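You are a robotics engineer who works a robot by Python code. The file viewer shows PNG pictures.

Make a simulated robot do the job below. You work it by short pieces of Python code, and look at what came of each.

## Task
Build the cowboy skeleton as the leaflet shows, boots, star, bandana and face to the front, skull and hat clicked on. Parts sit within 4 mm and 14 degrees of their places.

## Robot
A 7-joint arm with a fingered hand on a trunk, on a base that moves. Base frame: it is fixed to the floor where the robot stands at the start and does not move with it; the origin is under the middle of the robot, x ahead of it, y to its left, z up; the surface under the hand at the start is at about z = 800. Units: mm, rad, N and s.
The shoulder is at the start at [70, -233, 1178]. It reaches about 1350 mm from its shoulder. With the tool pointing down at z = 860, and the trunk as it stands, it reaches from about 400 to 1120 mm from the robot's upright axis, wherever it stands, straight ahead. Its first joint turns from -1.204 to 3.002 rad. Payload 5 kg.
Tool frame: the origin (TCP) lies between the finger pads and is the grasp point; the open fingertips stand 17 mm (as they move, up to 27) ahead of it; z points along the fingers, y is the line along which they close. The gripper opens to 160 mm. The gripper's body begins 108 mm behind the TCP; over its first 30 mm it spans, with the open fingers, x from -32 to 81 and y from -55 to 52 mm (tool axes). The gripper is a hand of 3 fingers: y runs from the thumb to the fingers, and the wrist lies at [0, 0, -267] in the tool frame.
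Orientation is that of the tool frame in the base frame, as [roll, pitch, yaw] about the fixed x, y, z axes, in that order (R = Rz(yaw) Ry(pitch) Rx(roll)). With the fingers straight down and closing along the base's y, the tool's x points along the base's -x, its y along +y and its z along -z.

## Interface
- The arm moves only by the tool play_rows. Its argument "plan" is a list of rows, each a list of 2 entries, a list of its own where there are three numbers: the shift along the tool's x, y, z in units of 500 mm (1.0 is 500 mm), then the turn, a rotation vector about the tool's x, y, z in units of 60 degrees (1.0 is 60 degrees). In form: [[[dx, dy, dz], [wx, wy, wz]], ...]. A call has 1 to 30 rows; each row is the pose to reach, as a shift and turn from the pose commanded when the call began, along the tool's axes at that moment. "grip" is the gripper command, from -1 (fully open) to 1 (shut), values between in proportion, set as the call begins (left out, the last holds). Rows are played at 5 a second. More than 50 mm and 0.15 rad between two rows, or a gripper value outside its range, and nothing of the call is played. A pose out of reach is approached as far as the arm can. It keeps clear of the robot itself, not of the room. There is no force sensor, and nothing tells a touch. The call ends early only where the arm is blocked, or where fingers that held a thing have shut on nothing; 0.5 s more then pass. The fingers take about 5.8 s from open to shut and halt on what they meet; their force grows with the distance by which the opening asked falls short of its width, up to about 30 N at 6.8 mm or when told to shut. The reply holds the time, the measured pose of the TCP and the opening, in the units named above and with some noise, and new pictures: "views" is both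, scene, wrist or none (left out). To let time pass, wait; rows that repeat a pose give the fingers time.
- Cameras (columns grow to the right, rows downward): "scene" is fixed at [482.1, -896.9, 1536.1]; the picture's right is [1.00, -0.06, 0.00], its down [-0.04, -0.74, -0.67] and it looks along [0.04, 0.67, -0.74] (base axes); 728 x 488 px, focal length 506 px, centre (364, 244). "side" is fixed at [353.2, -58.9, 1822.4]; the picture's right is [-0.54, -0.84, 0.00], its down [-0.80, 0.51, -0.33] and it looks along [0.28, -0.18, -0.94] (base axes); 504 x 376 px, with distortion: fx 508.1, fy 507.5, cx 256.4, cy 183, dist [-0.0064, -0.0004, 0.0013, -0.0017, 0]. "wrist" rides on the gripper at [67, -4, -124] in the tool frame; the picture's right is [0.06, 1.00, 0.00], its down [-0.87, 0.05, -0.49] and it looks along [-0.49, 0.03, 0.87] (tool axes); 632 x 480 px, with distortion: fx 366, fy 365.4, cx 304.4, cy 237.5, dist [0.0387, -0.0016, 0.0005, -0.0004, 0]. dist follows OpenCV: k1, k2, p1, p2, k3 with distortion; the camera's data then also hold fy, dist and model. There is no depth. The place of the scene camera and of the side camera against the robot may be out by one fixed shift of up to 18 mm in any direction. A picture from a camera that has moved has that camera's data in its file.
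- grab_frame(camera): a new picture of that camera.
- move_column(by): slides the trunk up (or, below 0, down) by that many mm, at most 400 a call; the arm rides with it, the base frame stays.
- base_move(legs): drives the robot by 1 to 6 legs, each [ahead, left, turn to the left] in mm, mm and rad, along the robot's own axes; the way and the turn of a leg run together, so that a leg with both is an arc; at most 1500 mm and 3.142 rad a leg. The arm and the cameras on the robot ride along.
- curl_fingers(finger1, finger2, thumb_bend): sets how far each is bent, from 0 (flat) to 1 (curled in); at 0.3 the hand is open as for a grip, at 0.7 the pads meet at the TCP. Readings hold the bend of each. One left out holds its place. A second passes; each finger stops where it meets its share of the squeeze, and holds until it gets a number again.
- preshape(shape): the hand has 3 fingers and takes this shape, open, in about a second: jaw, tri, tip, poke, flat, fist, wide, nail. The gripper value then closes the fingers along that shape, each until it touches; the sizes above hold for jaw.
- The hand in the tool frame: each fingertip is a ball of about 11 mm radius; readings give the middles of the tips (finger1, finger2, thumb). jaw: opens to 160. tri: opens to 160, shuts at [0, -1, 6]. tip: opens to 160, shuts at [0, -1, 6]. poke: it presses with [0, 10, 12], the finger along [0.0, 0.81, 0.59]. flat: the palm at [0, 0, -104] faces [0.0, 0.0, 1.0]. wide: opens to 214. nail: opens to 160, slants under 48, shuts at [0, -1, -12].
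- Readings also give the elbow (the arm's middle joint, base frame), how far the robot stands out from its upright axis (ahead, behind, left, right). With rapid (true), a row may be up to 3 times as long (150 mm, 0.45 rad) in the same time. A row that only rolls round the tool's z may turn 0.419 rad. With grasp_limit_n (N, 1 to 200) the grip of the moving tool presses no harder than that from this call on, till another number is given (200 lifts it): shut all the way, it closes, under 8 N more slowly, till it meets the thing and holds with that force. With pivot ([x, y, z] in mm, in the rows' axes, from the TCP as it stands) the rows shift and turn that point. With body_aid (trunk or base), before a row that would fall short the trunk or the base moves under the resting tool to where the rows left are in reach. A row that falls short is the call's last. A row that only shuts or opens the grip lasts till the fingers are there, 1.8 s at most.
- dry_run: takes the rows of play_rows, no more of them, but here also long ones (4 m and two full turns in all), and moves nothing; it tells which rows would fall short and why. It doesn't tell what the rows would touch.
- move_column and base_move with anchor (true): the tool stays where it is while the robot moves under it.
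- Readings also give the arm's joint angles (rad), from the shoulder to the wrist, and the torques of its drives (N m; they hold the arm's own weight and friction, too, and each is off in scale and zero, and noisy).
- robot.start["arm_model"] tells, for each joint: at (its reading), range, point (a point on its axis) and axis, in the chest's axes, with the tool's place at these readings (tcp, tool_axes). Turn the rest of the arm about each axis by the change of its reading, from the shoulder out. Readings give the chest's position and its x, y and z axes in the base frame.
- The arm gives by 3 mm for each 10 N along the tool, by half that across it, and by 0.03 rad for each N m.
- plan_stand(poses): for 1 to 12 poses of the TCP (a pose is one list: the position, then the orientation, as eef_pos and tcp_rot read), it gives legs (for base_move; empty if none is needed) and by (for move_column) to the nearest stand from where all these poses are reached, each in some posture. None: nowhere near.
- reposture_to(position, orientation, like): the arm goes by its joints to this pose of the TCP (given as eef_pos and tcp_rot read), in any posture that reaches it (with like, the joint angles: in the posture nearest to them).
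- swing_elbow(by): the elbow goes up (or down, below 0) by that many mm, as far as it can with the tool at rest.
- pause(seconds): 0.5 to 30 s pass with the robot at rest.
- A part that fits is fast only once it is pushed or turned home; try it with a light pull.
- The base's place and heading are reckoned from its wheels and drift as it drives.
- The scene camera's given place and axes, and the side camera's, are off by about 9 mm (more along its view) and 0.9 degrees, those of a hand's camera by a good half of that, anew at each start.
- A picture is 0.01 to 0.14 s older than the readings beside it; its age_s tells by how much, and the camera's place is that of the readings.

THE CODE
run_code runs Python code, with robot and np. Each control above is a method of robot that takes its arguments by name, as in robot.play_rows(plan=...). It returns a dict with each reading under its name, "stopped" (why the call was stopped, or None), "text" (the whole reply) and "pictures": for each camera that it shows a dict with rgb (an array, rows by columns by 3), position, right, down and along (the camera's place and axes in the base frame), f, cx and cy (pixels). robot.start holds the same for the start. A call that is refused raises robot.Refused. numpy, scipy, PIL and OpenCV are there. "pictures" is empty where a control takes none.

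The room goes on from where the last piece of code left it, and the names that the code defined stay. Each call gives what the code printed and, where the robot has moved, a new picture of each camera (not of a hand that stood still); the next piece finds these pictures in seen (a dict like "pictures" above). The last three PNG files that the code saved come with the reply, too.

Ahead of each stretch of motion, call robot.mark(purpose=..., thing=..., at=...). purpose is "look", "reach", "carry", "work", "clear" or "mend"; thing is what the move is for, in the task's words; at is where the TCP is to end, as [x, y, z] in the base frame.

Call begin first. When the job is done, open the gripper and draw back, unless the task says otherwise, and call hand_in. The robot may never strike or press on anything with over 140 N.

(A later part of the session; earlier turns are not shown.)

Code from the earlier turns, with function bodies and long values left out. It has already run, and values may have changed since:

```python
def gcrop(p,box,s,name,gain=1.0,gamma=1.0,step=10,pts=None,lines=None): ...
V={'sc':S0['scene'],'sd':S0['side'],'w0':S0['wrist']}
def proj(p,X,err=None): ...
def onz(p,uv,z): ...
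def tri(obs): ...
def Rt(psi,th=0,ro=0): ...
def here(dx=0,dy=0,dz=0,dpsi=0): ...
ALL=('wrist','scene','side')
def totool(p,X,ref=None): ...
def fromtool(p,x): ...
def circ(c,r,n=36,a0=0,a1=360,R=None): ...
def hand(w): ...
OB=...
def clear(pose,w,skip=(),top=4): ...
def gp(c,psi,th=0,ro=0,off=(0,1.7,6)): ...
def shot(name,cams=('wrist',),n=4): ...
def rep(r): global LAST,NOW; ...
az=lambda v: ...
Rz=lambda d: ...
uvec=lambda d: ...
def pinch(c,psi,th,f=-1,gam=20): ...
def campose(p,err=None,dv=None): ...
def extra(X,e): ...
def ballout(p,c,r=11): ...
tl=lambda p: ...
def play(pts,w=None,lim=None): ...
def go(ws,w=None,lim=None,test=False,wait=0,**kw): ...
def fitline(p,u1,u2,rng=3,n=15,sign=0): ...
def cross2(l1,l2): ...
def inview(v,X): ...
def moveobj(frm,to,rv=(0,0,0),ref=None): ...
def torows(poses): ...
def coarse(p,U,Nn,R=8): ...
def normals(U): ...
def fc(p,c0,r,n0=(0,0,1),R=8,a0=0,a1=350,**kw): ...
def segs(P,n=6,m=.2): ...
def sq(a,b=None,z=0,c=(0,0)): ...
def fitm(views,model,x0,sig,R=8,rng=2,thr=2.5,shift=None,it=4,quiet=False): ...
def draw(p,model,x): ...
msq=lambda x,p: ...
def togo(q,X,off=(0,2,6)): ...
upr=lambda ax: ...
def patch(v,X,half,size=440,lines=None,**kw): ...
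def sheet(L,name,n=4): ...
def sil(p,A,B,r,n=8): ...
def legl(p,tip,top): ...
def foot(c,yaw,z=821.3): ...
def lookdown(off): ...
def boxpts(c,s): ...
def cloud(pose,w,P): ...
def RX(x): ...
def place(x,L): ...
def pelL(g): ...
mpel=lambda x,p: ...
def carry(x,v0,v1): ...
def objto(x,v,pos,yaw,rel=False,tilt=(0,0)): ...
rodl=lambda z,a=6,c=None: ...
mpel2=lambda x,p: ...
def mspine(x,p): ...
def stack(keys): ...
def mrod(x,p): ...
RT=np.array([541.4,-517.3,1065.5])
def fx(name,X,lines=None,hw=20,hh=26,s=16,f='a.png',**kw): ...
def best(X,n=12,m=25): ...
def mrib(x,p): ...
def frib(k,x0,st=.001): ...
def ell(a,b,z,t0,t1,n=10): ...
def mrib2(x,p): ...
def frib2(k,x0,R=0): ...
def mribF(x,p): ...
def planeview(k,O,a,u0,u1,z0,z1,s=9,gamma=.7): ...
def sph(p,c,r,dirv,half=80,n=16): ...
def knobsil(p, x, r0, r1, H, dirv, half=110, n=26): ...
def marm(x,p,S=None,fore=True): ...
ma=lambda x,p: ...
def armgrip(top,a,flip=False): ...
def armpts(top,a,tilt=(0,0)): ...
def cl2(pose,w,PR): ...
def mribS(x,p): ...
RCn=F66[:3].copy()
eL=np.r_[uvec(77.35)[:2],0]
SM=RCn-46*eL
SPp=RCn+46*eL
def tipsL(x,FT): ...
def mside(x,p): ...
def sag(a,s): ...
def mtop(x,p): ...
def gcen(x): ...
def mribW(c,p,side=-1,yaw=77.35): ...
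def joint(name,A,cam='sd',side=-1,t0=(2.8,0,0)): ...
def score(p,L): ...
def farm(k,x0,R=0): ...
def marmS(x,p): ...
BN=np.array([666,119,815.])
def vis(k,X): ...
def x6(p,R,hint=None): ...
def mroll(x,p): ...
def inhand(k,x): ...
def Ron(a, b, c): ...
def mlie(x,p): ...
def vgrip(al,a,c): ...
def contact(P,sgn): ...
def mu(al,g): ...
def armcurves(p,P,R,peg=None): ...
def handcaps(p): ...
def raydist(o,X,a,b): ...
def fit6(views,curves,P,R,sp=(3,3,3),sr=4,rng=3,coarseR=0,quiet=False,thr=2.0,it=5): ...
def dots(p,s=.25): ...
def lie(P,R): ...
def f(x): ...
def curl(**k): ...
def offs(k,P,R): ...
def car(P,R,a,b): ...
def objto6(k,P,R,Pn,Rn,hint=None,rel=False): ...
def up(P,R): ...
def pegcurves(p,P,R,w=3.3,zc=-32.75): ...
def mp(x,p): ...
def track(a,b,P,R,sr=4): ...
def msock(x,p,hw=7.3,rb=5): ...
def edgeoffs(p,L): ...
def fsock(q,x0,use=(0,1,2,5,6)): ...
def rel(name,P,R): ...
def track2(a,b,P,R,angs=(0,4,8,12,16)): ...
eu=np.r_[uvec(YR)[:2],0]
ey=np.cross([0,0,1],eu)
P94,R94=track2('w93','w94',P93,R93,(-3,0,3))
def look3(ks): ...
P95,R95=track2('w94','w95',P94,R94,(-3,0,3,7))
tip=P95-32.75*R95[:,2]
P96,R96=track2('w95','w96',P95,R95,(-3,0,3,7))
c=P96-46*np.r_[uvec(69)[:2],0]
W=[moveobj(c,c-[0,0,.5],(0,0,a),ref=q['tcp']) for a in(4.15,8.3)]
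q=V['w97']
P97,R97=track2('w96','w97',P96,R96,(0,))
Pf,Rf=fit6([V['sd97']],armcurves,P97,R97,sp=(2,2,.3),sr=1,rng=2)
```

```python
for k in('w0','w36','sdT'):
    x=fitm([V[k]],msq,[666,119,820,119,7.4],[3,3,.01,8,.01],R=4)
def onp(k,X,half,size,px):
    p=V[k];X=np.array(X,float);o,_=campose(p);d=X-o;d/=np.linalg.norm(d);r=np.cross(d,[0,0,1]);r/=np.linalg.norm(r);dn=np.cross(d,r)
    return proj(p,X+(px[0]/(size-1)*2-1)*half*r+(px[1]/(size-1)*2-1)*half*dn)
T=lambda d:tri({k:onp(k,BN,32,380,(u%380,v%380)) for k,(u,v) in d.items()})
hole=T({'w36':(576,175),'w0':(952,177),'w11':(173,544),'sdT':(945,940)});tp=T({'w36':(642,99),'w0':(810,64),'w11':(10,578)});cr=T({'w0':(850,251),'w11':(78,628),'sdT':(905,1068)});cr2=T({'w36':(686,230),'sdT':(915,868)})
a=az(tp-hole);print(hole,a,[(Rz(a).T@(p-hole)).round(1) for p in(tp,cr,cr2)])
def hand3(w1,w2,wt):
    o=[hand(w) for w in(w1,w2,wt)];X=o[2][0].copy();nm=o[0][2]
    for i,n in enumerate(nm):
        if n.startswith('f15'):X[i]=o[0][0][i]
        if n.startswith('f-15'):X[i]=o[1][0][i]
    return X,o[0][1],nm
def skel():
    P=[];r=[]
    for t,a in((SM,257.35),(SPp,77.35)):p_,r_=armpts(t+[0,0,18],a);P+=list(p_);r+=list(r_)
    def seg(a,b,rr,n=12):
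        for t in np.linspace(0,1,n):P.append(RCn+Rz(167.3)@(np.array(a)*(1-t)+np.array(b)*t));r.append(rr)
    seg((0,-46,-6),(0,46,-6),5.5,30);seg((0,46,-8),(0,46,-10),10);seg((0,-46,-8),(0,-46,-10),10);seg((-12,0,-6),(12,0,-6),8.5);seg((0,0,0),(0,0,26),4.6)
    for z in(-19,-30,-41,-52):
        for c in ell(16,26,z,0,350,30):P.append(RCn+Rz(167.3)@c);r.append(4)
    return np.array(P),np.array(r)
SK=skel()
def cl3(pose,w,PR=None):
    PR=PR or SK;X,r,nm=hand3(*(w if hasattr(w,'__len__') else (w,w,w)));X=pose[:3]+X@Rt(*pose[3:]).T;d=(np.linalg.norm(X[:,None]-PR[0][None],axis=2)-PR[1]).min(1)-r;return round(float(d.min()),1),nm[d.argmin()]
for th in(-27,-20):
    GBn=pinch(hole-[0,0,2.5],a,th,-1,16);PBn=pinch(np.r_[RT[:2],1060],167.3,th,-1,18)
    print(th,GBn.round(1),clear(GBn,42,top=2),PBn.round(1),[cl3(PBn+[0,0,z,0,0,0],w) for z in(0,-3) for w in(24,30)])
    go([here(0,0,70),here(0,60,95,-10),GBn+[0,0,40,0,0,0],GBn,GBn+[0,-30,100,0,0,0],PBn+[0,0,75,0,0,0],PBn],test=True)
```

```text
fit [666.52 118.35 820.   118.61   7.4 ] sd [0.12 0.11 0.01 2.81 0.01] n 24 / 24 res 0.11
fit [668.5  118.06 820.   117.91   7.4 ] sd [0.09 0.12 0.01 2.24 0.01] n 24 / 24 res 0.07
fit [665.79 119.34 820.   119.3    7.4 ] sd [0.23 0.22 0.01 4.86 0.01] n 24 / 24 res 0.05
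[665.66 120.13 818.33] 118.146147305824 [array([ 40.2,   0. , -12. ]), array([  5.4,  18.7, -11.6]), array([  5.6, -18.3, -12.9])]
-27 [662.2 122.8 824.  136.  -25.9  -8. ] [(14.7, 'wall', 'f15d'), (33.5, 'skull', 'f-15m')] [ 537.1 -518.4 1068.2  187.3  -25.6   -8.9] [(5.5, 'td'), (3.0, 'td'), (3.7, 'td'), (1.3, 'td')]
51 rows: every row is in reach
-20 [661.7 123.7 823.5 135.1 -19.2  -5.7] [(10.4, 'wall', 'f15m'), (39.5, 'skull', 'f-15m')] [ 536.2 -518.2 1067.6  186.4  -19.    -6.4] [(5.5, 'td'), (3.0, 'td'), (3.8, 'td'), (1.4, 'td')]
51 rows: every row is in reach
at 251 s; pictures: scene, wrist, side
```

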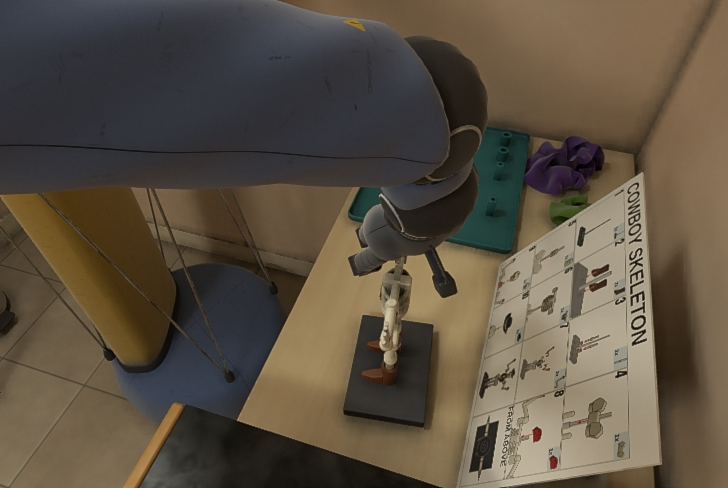

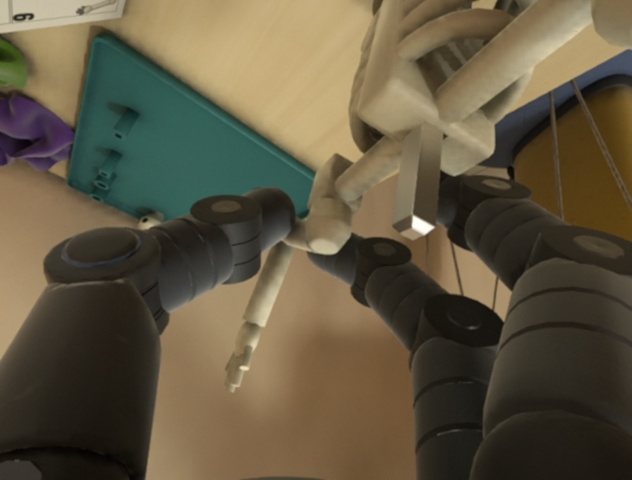

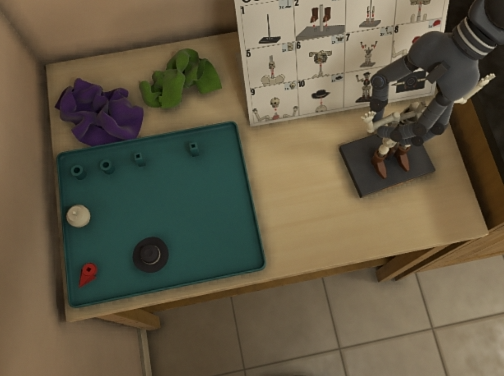

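```python
BH=np.array([666.0,119.3,818.5])
GBn=gp(BH,208.5,0,-2,(0,1.5,5.2));HBn=GBn+[0,0,30,0,0,0]
OB['hat']=([635,-5,815],[635,-5,825],36)
w1=here(*(-eL*4+[0,0,45]));w2=here(*(eL*8+[0,0,100]))+[0,0,0,-4,-10,-4]
w3=np.r_[645,50,915,212,0,-2]
pts=go([w1,w2,w3,HBn],test=True,v=[18,28,40,25])
print([cl3(p,(80,40,40)) for p in pts[:12]]);print([clear(p,34,top=1) for p in pts[-6:]],clear(GBn,34))
print(cl3(here(),(80,40,40)),cl3(here(),(80,8,8)))
PBn=gp(RCn+[0,0,12.5],257.3,0,-2,(0,1.5,5.2));print(cl3(PBn,20),cl3(PBn,40))
```

```text
25 rows: every row is in reach
[(13.3, 'f15d'), (15.3, 'f-15d'), (19.2, 'f15d'), (23.2, 'td'), (28.3, 'td'), (29.5, 'td'), (23.0, 'f-15d'), (32.1, 'f15d'), (55.4, 'f15d'), (61.9, 'cam'), (62.8, 'cam'), (80.1, 'cam')]
[[(44.7, 'hat', 'td')], [(41.1, 'hat', 'td')], [(43.0, 'hat', 'td')], [(30.7, 'wall', 'f-15m')], [(16.6, 'wall', 'f-15m')], [(12.0, 'wall', 'f-15m')]] [(12.0, 'wall', 'f-15m'), (41.4, 'skull', 'tm'), (49.7, 'hat', 'tm'), (527.2, 'rib', 'cam')]
(13.3, 'f15d') (-0.8, 'td')
(0.6, 'td') (7.2, 'td')
at 251 s; pictures: scene, wrist, side
```

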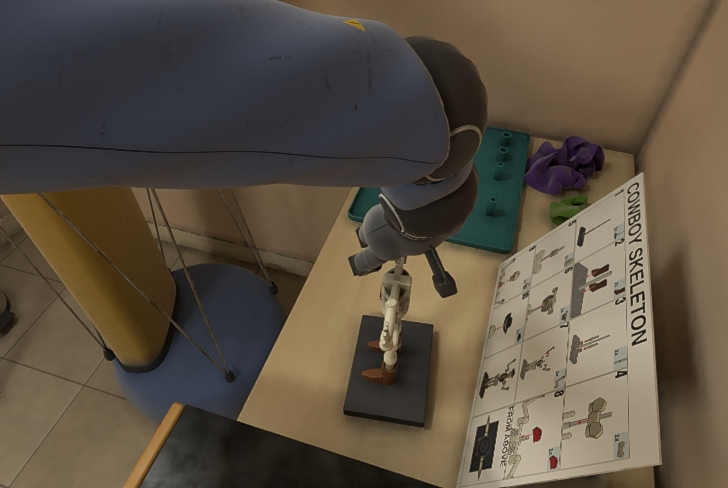

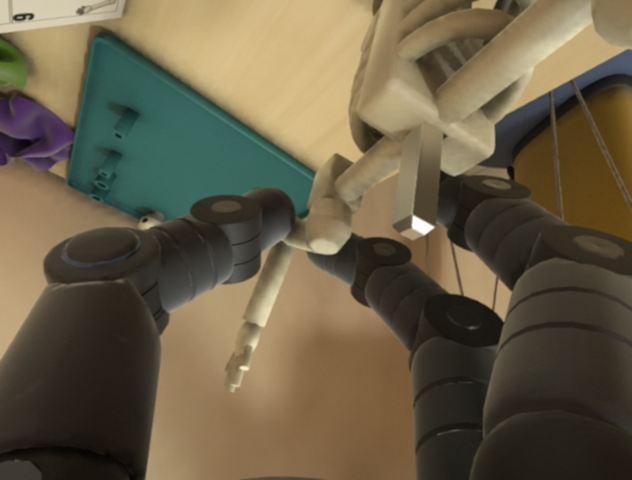

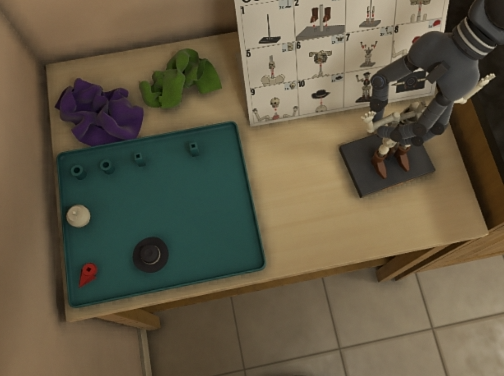

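```python
robot.mark(purpose='clear',thing='second arm',at=[float(a) for a in w2[:3]])
curl(finger2=0.6,thumb_bend=0.6)
assert LAST['fingertips'][1][1]>19 and LAST['fingertips'][2][1]<-19
go([w1,w2],v=[16,28])
robot.mark(purpose='reach',thing='bandana',at=[float(a) for a in GBn[:3]])
go([w3,HBn+[-2,-6,0,0,0,0]],w=34,v=[40,22])
shot('98',ALL);q=V['w98']
for nm,S,a in(('M',SM,257.35),('P',SPp,77.35)):
    Pf,Rf=fit6([V['sc98'],V['sd98']],armcurves,S+[-.7,0,18],RX(np.r_[0,0,0,a,sag(a,4)]),sp=(2,2,2),sr=3,rng=2);up(Pf,Rf);print(nm,Pf-S)
sheet([patch(k,RCn+[0,0,0],125,800,gamma=.8) for k in('sc98','sd98')],'b.png')
b98=fitm([q],msq,np.r_[BH,118.5,7.4],[3,3,.01,8,.3]);print(totool(q,b98[:3]))
gcrop(q,(240,110,420,260),6,'a.png',step=20,gamma=.7,lines=draw(q,msq,b98))
```

```text
t 252.5 stop None tcp [ 558.64 -456.82 1037.69] d [0.56 0.17 0.27] drot [ 0.12  0.04 -0.14] w 58.5 meas-cam [1.26 0.62 1.41]
  tips [[15.4, 50.4, 6.4], [-15.2, 18.8, 4.9], [0.7, -21.7, 4.6]] q [1.702, 1.461, -2.107, 1.967, -0.873, 0.354, -1.333] tq [25.27, -5.12, 17.7, 3.47, 0.99, 0.76, -0.1] chest [3.5, -9.6, 1521.0]
  bend [0.5, 0.66, 0.64] None
Traceback (most recent call last):
  File "code145", line 3, in <module>
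    assert LAST['fingertips'][1][1]>19 and LAST['fingertips'][2][1]<-19
           ^^^^^^^^^^^^^^^^^^^^^^^^^^^^^^^^^^^^^^^^^^^^^^^^^^^^^^^^^^^^
AssertionError
at 252 s; pictures: scene, wrist, side
```

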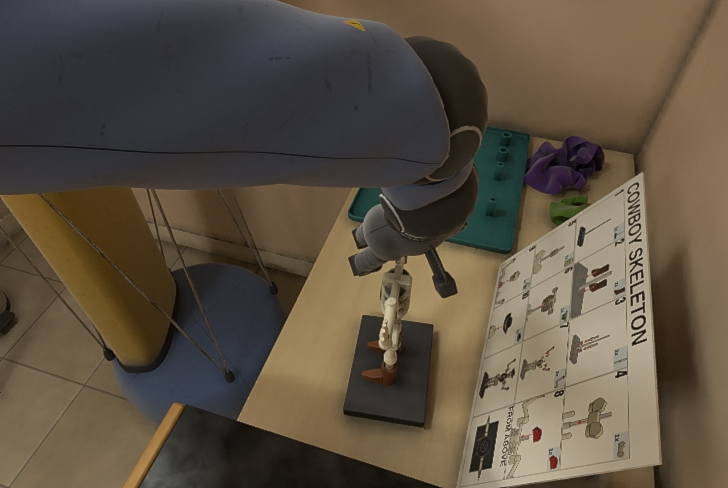

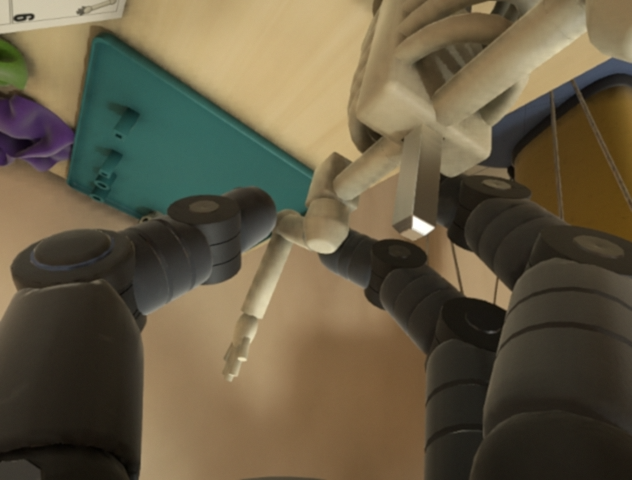

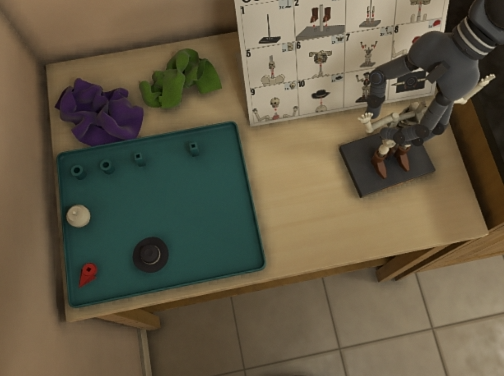

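```python
go([w1,w2],v=[13,28])
robot.mark(purpose='reach',thing='bandana',at=[float(a) for a in GBn[:3]])
go([w3,HBn+[-2,-6,0,0,0,0]],w=34,v=[40,22])
shot('98',ALL);q=V['w98']
for nm,S,a in(('M',SM,257.35),('P',SPp,77.35)):
    Pf,Rf=fit6([V['sc98'],V['sd98']],armcurves,S+[-.7,0,18],RX(np.r_[0,0,0,a,sag(a,4)]),sp=(2,2,2),sr=3,rng=2);up(Pf,Rf);print(nm,Pf-S)
sheet([patch(k,RCn+[0,0,0],125,800,gamma=.8) for k in('sc98','sd98')],'b.png')
b98=fitm([q],msq,np.r_[BH,118.5,7.4],[3,3,.01,8,.3]);print(totool(q,b98[:3]))
gcrop(q,(240,110,420,260),6,'a.png',step=20,gamma=.7,lines=draw(q,msq,b98))
```

```text
t 254.5 stop None tcp [ 561.4  -448.81 1138.53] d [1.57 0.38 1.11] drot [ 0.11  0.11 -0.31] w 68.4 meas-cam [ 0.2  -0.29 -0.23]
  tips [[15.4, 50.4, 6.4], [-15.1, 29.9, 6.5], [0.4, -32.2, 5.1]] q [1.82, 1.464, -1.948, 2.114, -1.159, 0.236, -1.134] tq [24.54, -9.98, 17.92, 1.99, 0.78, 0.51, -0.09] chest [3.7, -9.2, 1521.0]
t 259.6 stop None tcp [663.51 110.7  853.39] d [-1.29 -1.12 -0.26] drot [-0.15 -0.18  0.2 ] w 35.5 meas-cam [ 0.49 -0.5   0.71]
  tips [[14.4, 26.4, 6.2], [-15.0, 27.9, 6.7], [0.0, -29.7, 4.6]] q [1.367, 0.152, -1.953, 1.566, -1.131, -0.187, 0.904] tq [55.12, -1.65, 17.38, 4.28, 0.05, -0.04, -0.15] chest [7.2, -2.4, 1518.5]
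fit6 [ 529.69 -563.28 1051.77] drot [-0.81  0.27 -1.38] sd [0.17 0.15 0.24 0.19 0.21 0.25] n 224 res 0.33 score 140.0
yaw -104.0 sag 3.1 roll -0.1 top [ 529.69 -563.28 1051.77] tip [ 530.1  -561.46 1017.82]
M [-2.03 -1.65 15.89]
fit6 [ 551.52 -474.42 1054.89] drot [ 3.59 -1.6  -1.12] sd [0.23 0.55 0.46 0.8  0.29 0.26] n 173 res 0.35 score 110.0
yaw 76.2 sag 0.1 roll -0.7 top [ 551.52 -474.42 1054.89] tip [ 551.92 -474.6  1020.89]
P [-0.35 -2.55 19.01]
fit [664.23 119.07 818.5  119.19   7.51] sd [0.06 0.06 0.01 1.59 0.08] n 24 / 24 res 0.07
[-4.6   5.91 35.1 ]
at 260 s; pictures: scene, wrist, side, b.png, a.png
```

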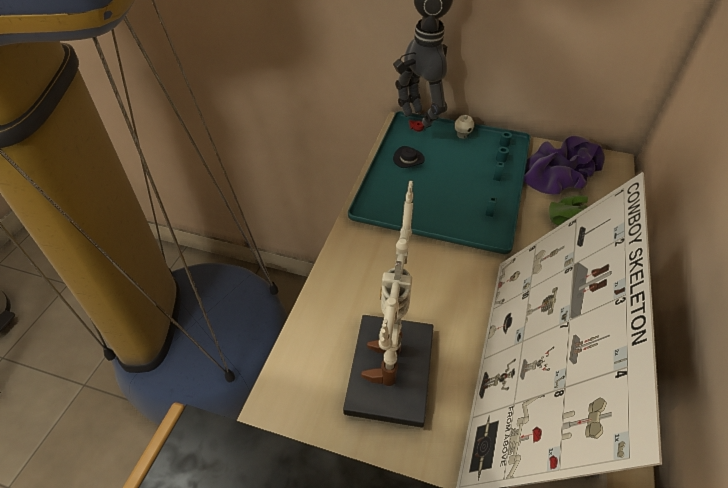

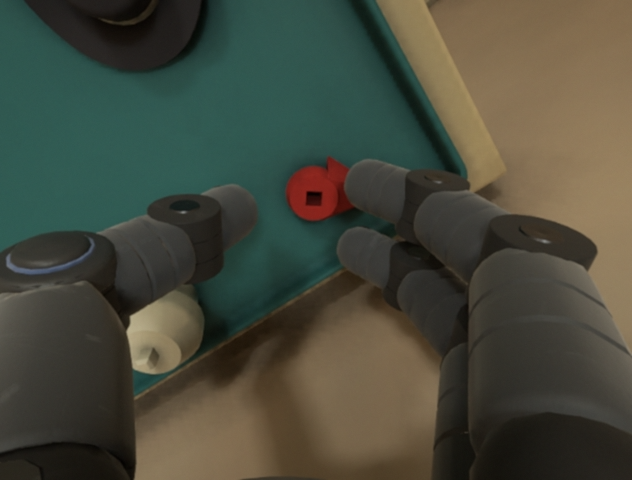

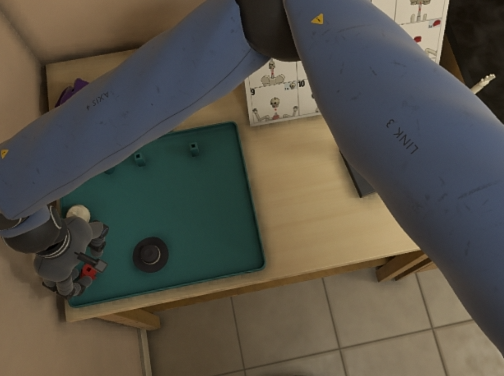

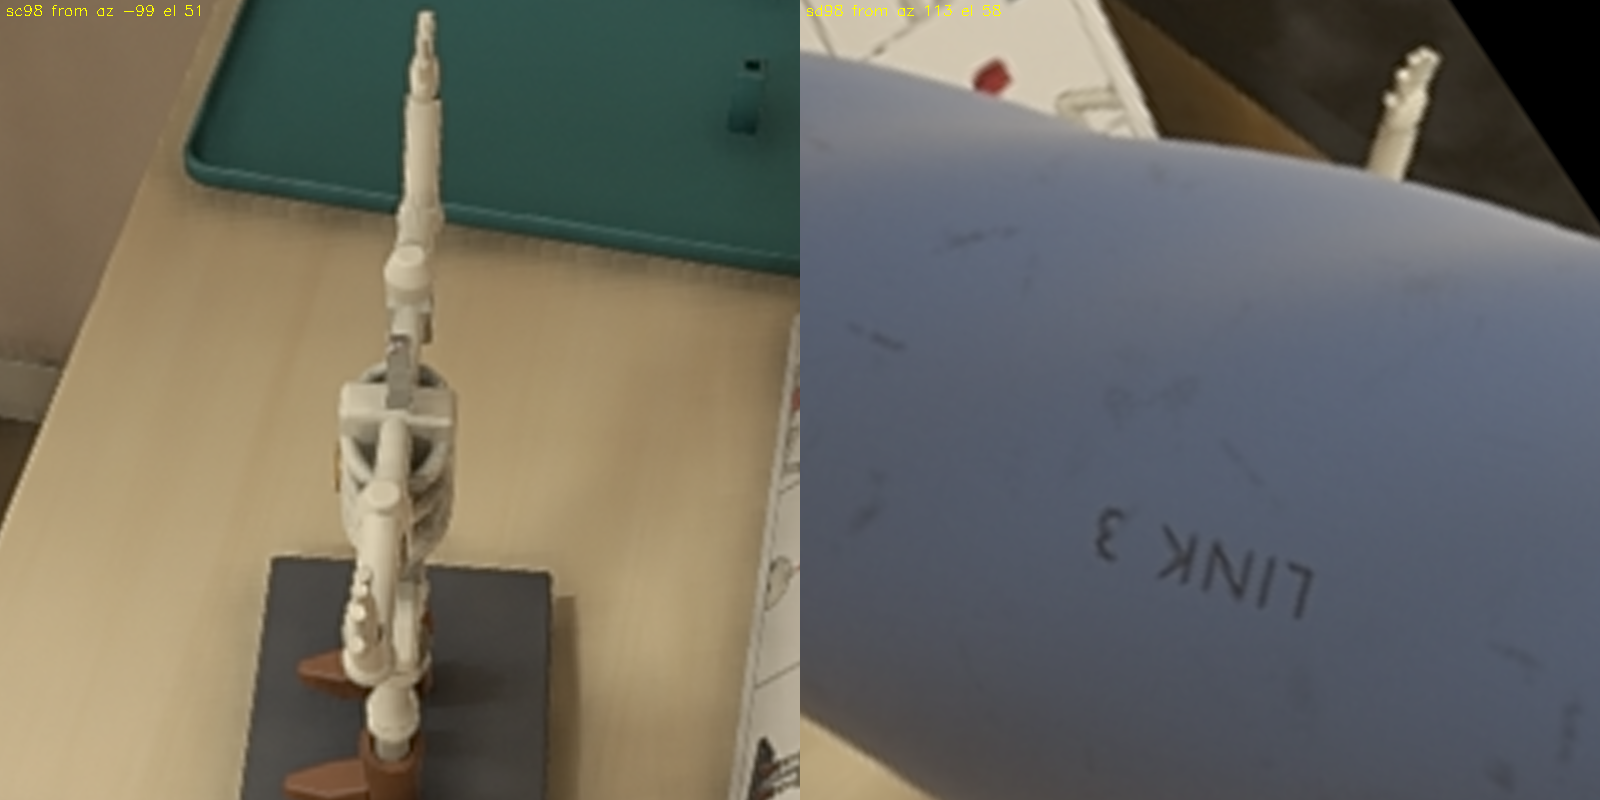

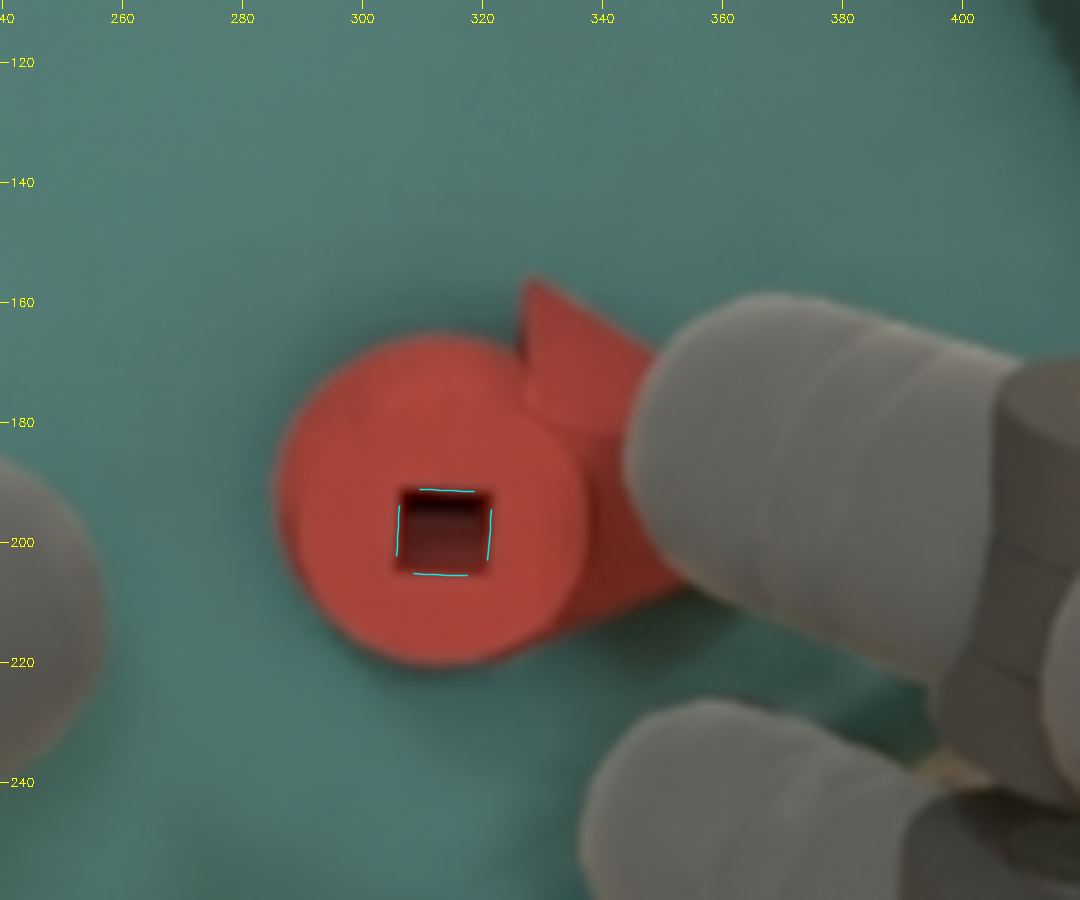

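```python
nw=np.array([.334,.943,0]);print([onz(q,uv,800)@nw for uv in((140,398),(300,297),(504,174))])
d=togo(q,b98[:3]+[0,0,0.8],(0.2,1.6,5.2));print(d)
go([here(*(d*[1,1,.55]),0.4),here(*d,0.4)],v=[12,7])
shot('99',ALL);q=V['w99']
def mband(x,p):
    a=az(campose(p)[0]-x[:3])-x[3]
    return place(x,sq(7.5)+[circ((0,0,0),x[6],24,a+110,a+250),circ((0,0,-x[8]),x[7],14,a-15,a+60)])
Y98=fitm([V['w98']],mband,np.r_[b98[:4],0,0,12,14,6],[1,1,.01,1,.01,.01,1,.5,2],R=0)
BP=Y98[6:]
def fband(k,x0,st=.01,sz=2,R=5): 
    y=fitm([V[k]],mband,np.r_[x0[:6],BP],[3,3,sz,5,st,st,.001,.001,.001],R=R);print('  in tool',totool(V[k],y[:3]));return y
Y99=fband('w99',Y98)
gcrop(q,(220,140,400,290),6,'a.png',step=20,gamma=.7,lines=draw(q,mband,Y99))
sheet([patch('sc99',BH,45,800,gamma=.6)],'b.png')
```

```text
[np.float64(388.8149141165701), np.float64(390.11515642247053), np.float64(393.43783114193144)]
[  1.74   6.92 -28.94]
t 261.2 stop None tcp [665.37 118.52 824.79] d [-1.17 -0.22  0.08] drot [-0.19 -0.22 -0.18] w 35.5 meas-cam [ 0.83 -0.22  0.41]
  tips [[14.4, 26.4, 6.2], [-15.0, 27.9, 6.7], [0.0, -29.7, 4.6]] q [1.33, 0.127, -1.965, 1.506, -1.107, -0.197, 0.873] tq [56.74, -1.67, 17.14, 4.74, 0.1, -0.17, 0.0] chest [7.2, -2.2, 1518.5]
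fit [664.23 119.08 818.5  119.2    0.     0.    11.95  13.91   7.98] sd [0.06 0.05 0.01 0.85 0.01 0.01 0.07 0.21 0.74] n 62 / 62 res 0.07
fit [663.92 118.5  818.59 118.86   0.    -0.    11.95  13.91   7.98] sd [0.14 0.09 0.33 1.42 0.01 0.01 0.   0.   0.  ] n 62 / 62 res 0.11
  in tool [1.29 0.49 6.22]
at 261 s; pictures: scene, wrist, side, a.png, b.png
```

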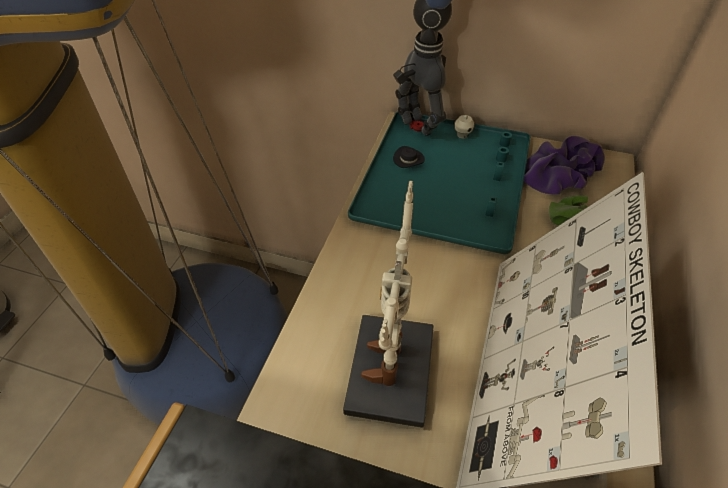

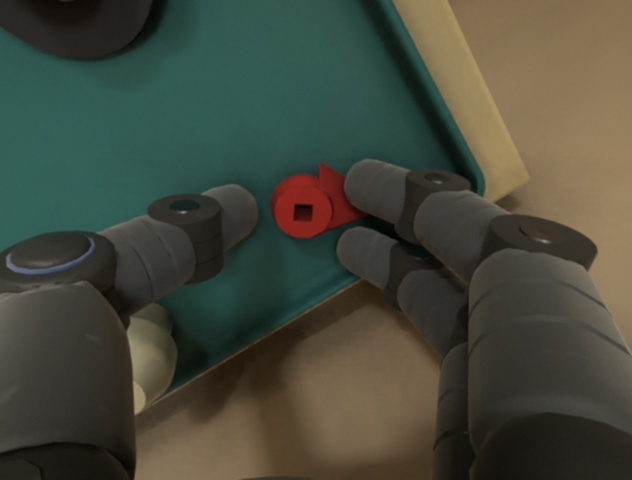

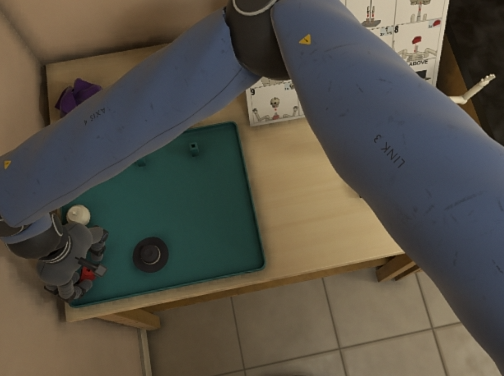

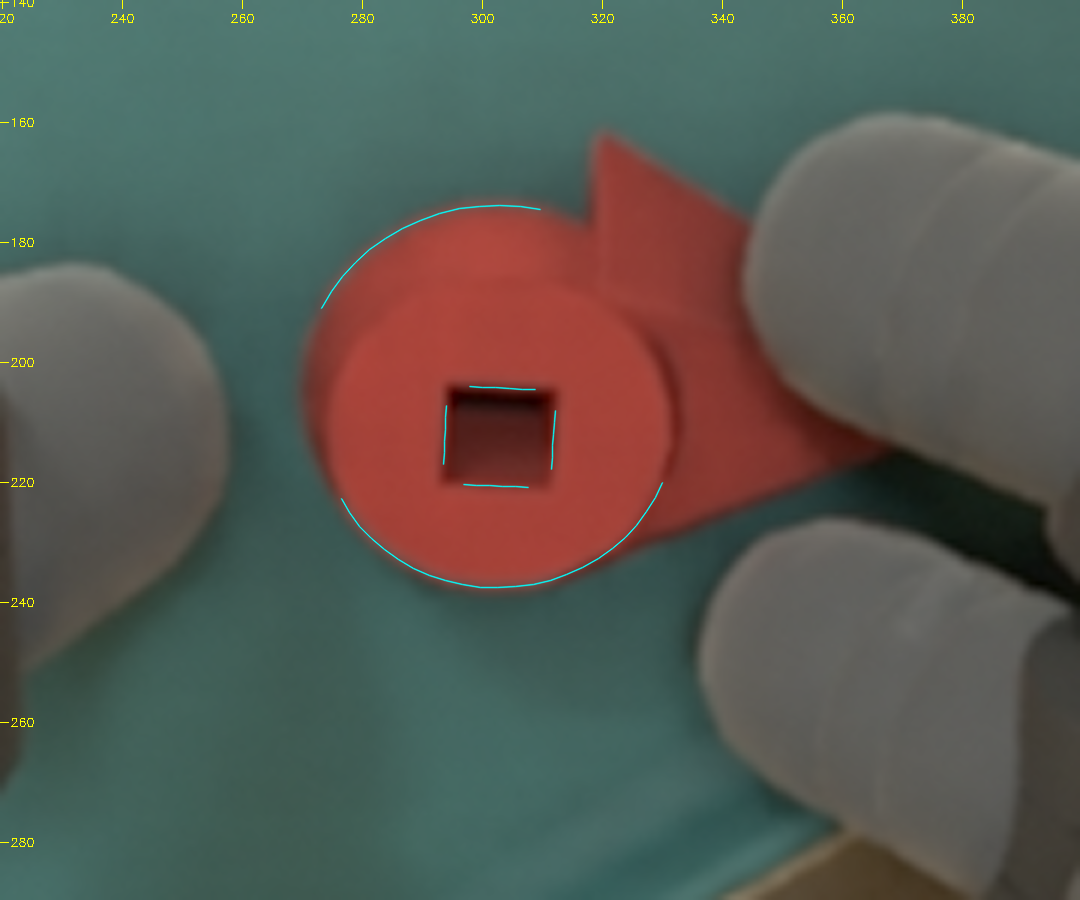

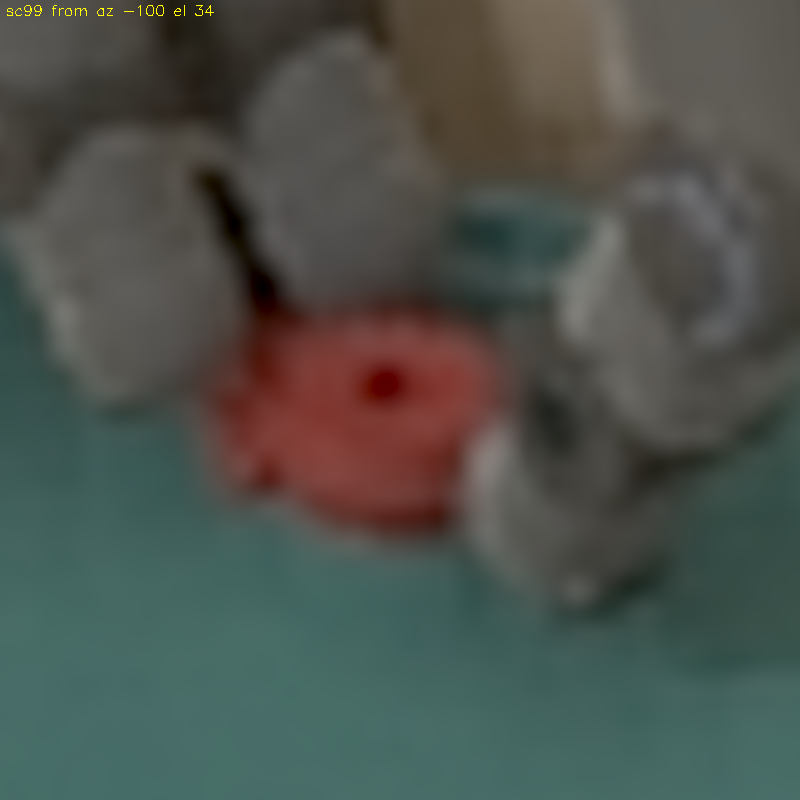

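```python
d=togo(q,Y99[:3],(0.3,1.6,5.6));print(d)
play([here(*d)]*6,w=12.5,lim=4)
shot('100');q=V['w100'];Y100=fband('w100',Y99,3,.5)
robot.mark(purpose='carry',thing='bandana',at=[541.0,-517.0,1053.0])
go([here(0,-1,14)],v=5)
shot('101',ALL);q=V['w101'];Y101=fband('w101',carry(Y100[:6],V['w100'],q),4,.5)
sheet([gcrop(V[k],(240,140,380,290),5,None,step=20,gamma=.7,lines=draw(V[k],mband,y)) for k,y in(('w100',Y100),('w101',Y101))],'a.png')
```

```text
[-0.35 -1.43 -0.65]
t 262.6 stop None tcp [665.34 116.59 825.44] d [-0.85 -0.71  1.38] drot [-0.04 -0.16 -0.04] w 21.4 meas-cam [ 1.36  0.51 -1.14]
  tips [[14.4, 21.1, 6.3], [-14.1, 21.8, 7.7], [-0.1, -23.1, 4.8]] q [1.33, 0.131, -1.965, 1.51, -1.107, -0.197, 0.869] tq [53.71, -2.21, 16.35, 4.34, 0.2, 0.04, -0.08] chest [6.9, -2.6, 1518.5]
fit [666.38 113.82 818.58 118.87  -3.89  -2.04  11.95  13.91   7.98] sd [0.12 0.08 0.29 1.39 0.8  0.8  0.   0.   0.  ] n 62 / 62 res 0.09
  in tool [ 0.44 -3.16  6.76]
t 264.1 stop None tcp [665.82 114.68 838.47] d [-0.37 -1.62  0.42] drot [-0.24 -0.23 -0.22] w 14.9 meas-cam [ 0.68  1.62 -0.57]
  tips [[15.1, 16.5, 6.6], [-15.4, 17.2, 6.2], [-0.6, -18.1, 3.9]] q [1.344, 0.14, -1.955, 1.531, -1.121, -0.194, 0.883] tq [55.7, -2.26, 17.37, 4.41, -0.1, 0.0, -0.03] chest [7.2, -2.4, 1518.5]
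fit [667.75 113.52 831.83 117.73   3.35   4.67  11.95  13.91   7.98] sd [0.19 0.15 0.44 2.58 2.02 2.2  0.   0.   0.  ] n 33 / 62 res 0.69
  in tool [-1.13 -2.13  6.57]
at 264 s; pictures: scene, wrist, side, a.png
```

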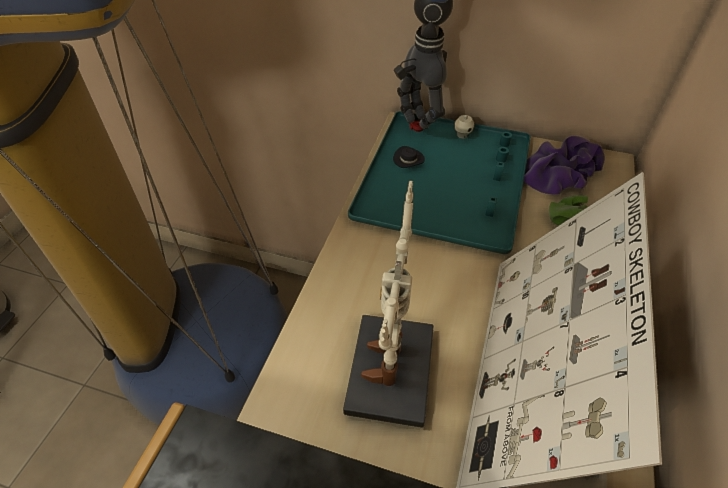

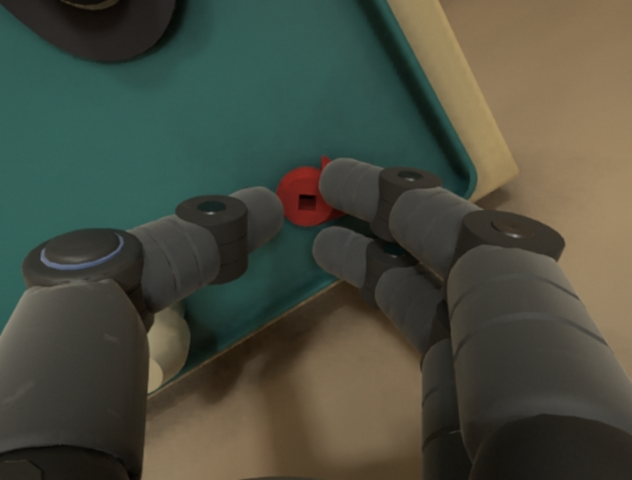

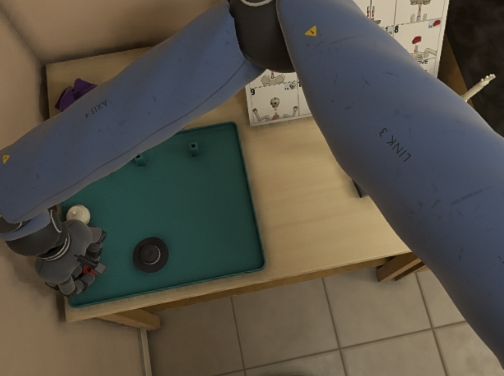

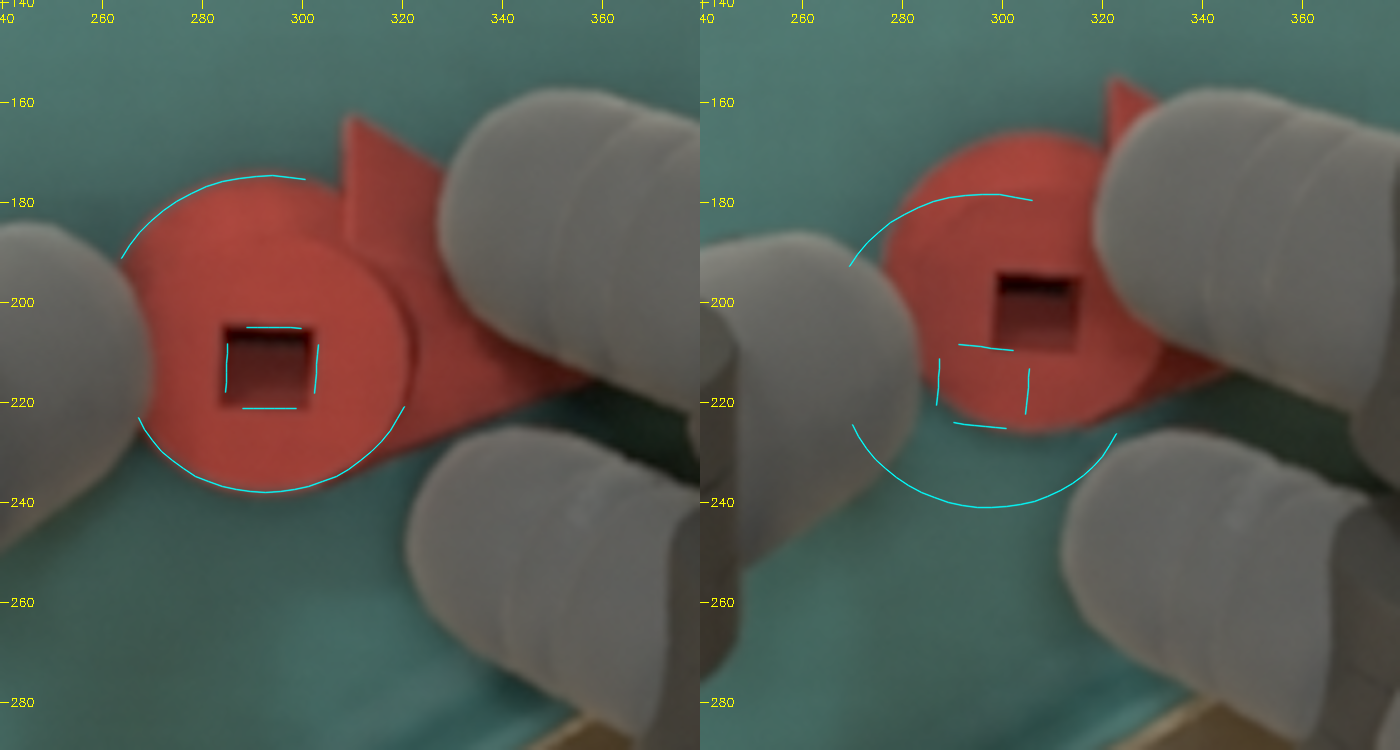

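```python
Y101=fband('w101',np.r_[onz(q,(307,202),818.5),118.5,0,0],.01,.01)
G=pinch(Y101[:3]+[0,0,0.9],Y101[3]+180,0,-1,17.5)
G=np.r_[G[:3],G[3:]+[0,0,-1.5]];print(G,clear(G,38))
Hn=G+[0,0,14,0,0,0]
pts=go([Hn],test=True,wv=8.2);print([clear(p,38,top=1) for p in pts[::2]])
robot.mark(purpose='mend',thing='bandana',at=[float(a) for a in G[:3]])
go([Hn],w=38,wv=8.2)
shot('102',ALL);q=V['w102']
def mband(x,p):
    a=az(campose(p)[0]-x[:3])-x[3]
    L=sq(7.5)+[circ((0,0,0),11.95,24,-55,55),circ((0,0,-7.98),13.91,14,a-10,a+55)]
    for s in(1,-1):L+=segs([(x[6],s*x[7],-x[9]),(x[8],0,-x[9])],12,.15)
    return place(x,L)
Y102=fitm([q],mband,np.r_[Y101[:6],6.5,18.5,40,12],[3,3,.01,3,.01,.01,2,2,2,.01],rng=3)
gcrop(q,(220,140,400,290),6,'a.png',step=20,gamma=.7,lines=draw(q,mband,Y102))
```

```text
fit [664.61 117.27 818.5  117.42   0.    -0.    11.95  13.91   7.98] sd [0.04 0.04 0.01 1.53 0.01 0.01 0.   0.   0.  ] n 62 / 62 res 0.15
  in tool [-0.15  2.26 20.04]
[669.69 111.74 824.9  314.92   0.    -1.5 ] [(3.6, 'wall', 'tm'), (27.3, 'hat', 'f15d'), (50.1, 'skull', 'tm'), (535.6, 'rib', 'f15m')]
15 rows: every row is in reach
[[(14.4, 'wall', 'f-15m')], [(21.3, 'wall', 'wrist')], [(18.5, 'wall', 'wrist')], [(15.9, 'wall', 'wrist')], [(13.6, 'wall', 'wrist')], [(11.9, 'wall', 'wrist')], [(7.9, 'wall', 'tm')], [(3.6, 'wall', 'tm')]]
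t 267.4 stop None tcp [669.24 111.92 838.68] d [-0.45  0.17 -0.23] drot [ 0.22  0.07 -0.03] w 37.5 meas-cam [-0.14 -0.22  0.32]
  tips [[15.8, 30.1, 7.0], [-14.7, 29.5, 5.5], [0.2, -31.1, 5.1]] q [1.484, 0.037, -2.185, 1.529, -0.97, -0.049, -0.857] tq [57.31, -0.23, 15.5, 1.93, -0.12, -0.13, -0.03] chest [7.8, -2.7, 1521.8]
fit [664.97 119.19 818.5  119.09   0.    -0.     6.23  18.01  39.57  12.  ] sd [0.04 0.05 0.01 0.19 0.01 0.01 1.76 0.96 0.27 0.01] n 75 / 86 res 0.08
at 267 s; pictures: scene, wrist, side, a.png
```

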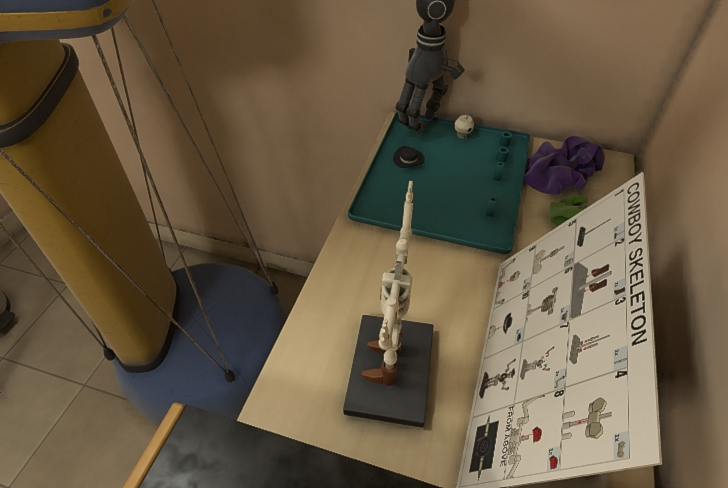

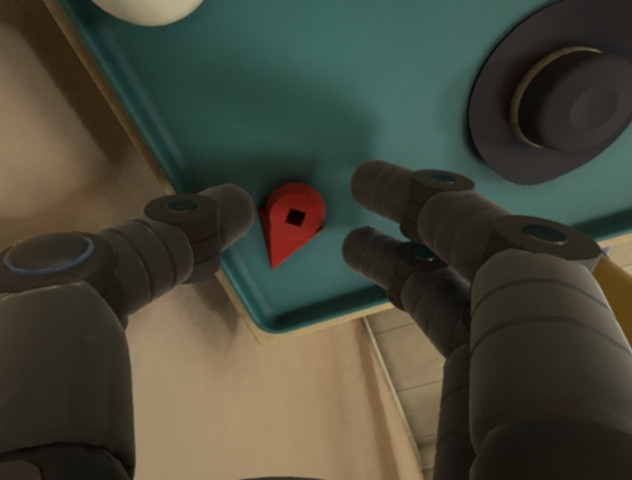

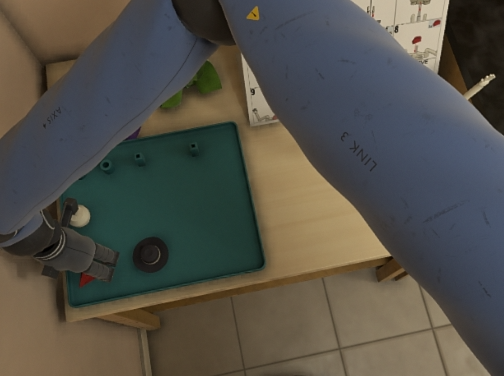

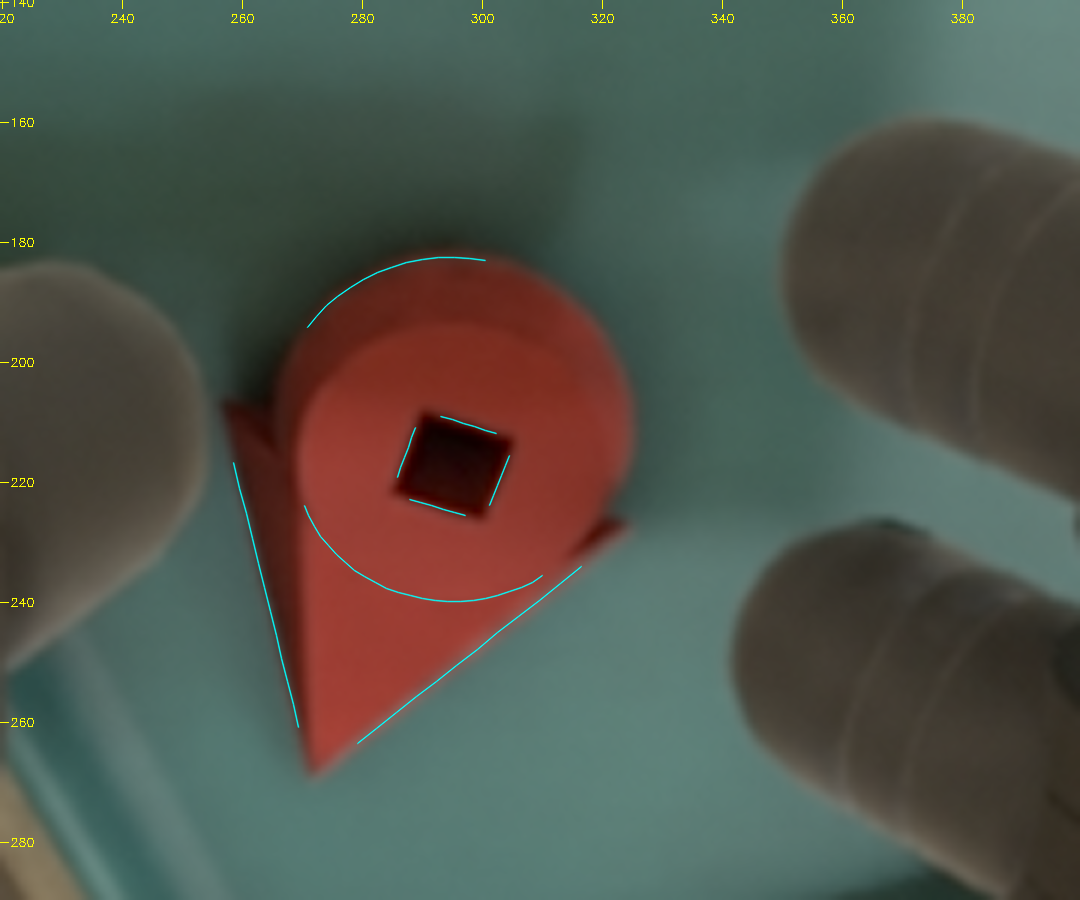

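```python
BP=Y102[6:]
def fband(k,x0,st=.01,sz=2,R=5,rng=2): 
    y=fitm([V[k]],mband,np.r_[x0[:6],BP],[3,3,sz,5,st,st,.001,.001,.001,.001],R=R,rng=rng);print('  in tool',totool(V[k],y[:3]));return y
PC=np.array([-7.3,-0.6,5.3])
def btarget(y,dz): return y[:3]+Rz(y[3])@[-0.5,0,dz]
d=togo(q,btarget(Y102,0.9),PC);print(d)
frm=fromtool(q,PC);go([moveobj(frm,frm+d,(0,0,1.5),ref=q['tcp'])],v=5)
shot('103',ALL);q=V['w103'];Y103=fband('w103',Y102)
def boffs(k,y): print([(RX(y).T@(fromtool(V[k],t)-y[:3])).round(1) for t in [PC]+list(V[k]['tips'])])
boffs('w103',Y103)
```

```text
[  0.8    1.31 -13.99]
t 268.7 stop None tcp [670.66 113.58 824.23] d [ 0.03  0.39 -0.68] drot [ 0.25 -0.1  -0.21] w 37.5 meas-cam [ 0.14 -1.08  1.27]
  tips [[15.8, 30.1, 7.0], [-14.7, 29.5, 5.5], [0.2, -31.1, 5.1]] q [1.468, 0.03, -2.196, 1.508, -0.955, -0.058, -0.887] tq [57.03, -0.99, 15.39, 1.96, -0.28, -0.14, 0.01] chest [7.7, -2.6, 1521.8]
fit [665.5  119.11 818.04 119.2   -0.    -0.     6.23  18.01  39.57  12.  ] sd [0.15 0.15 0.35 0.17 0.01 0.01 0.   0.   0.   0.  ] n 78 / 86 res 0.14
  in tool [-7.55 -0.56  6.2 ]
[array([-0.2, -0.1,  0.9]), array([-31.3,  22.5,  -0.2]), array([-2. , 30.8,  1.4]), array([  1.5, -31.5,   0.4])]
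at 269 s; pictures: scene, wrist, side
```

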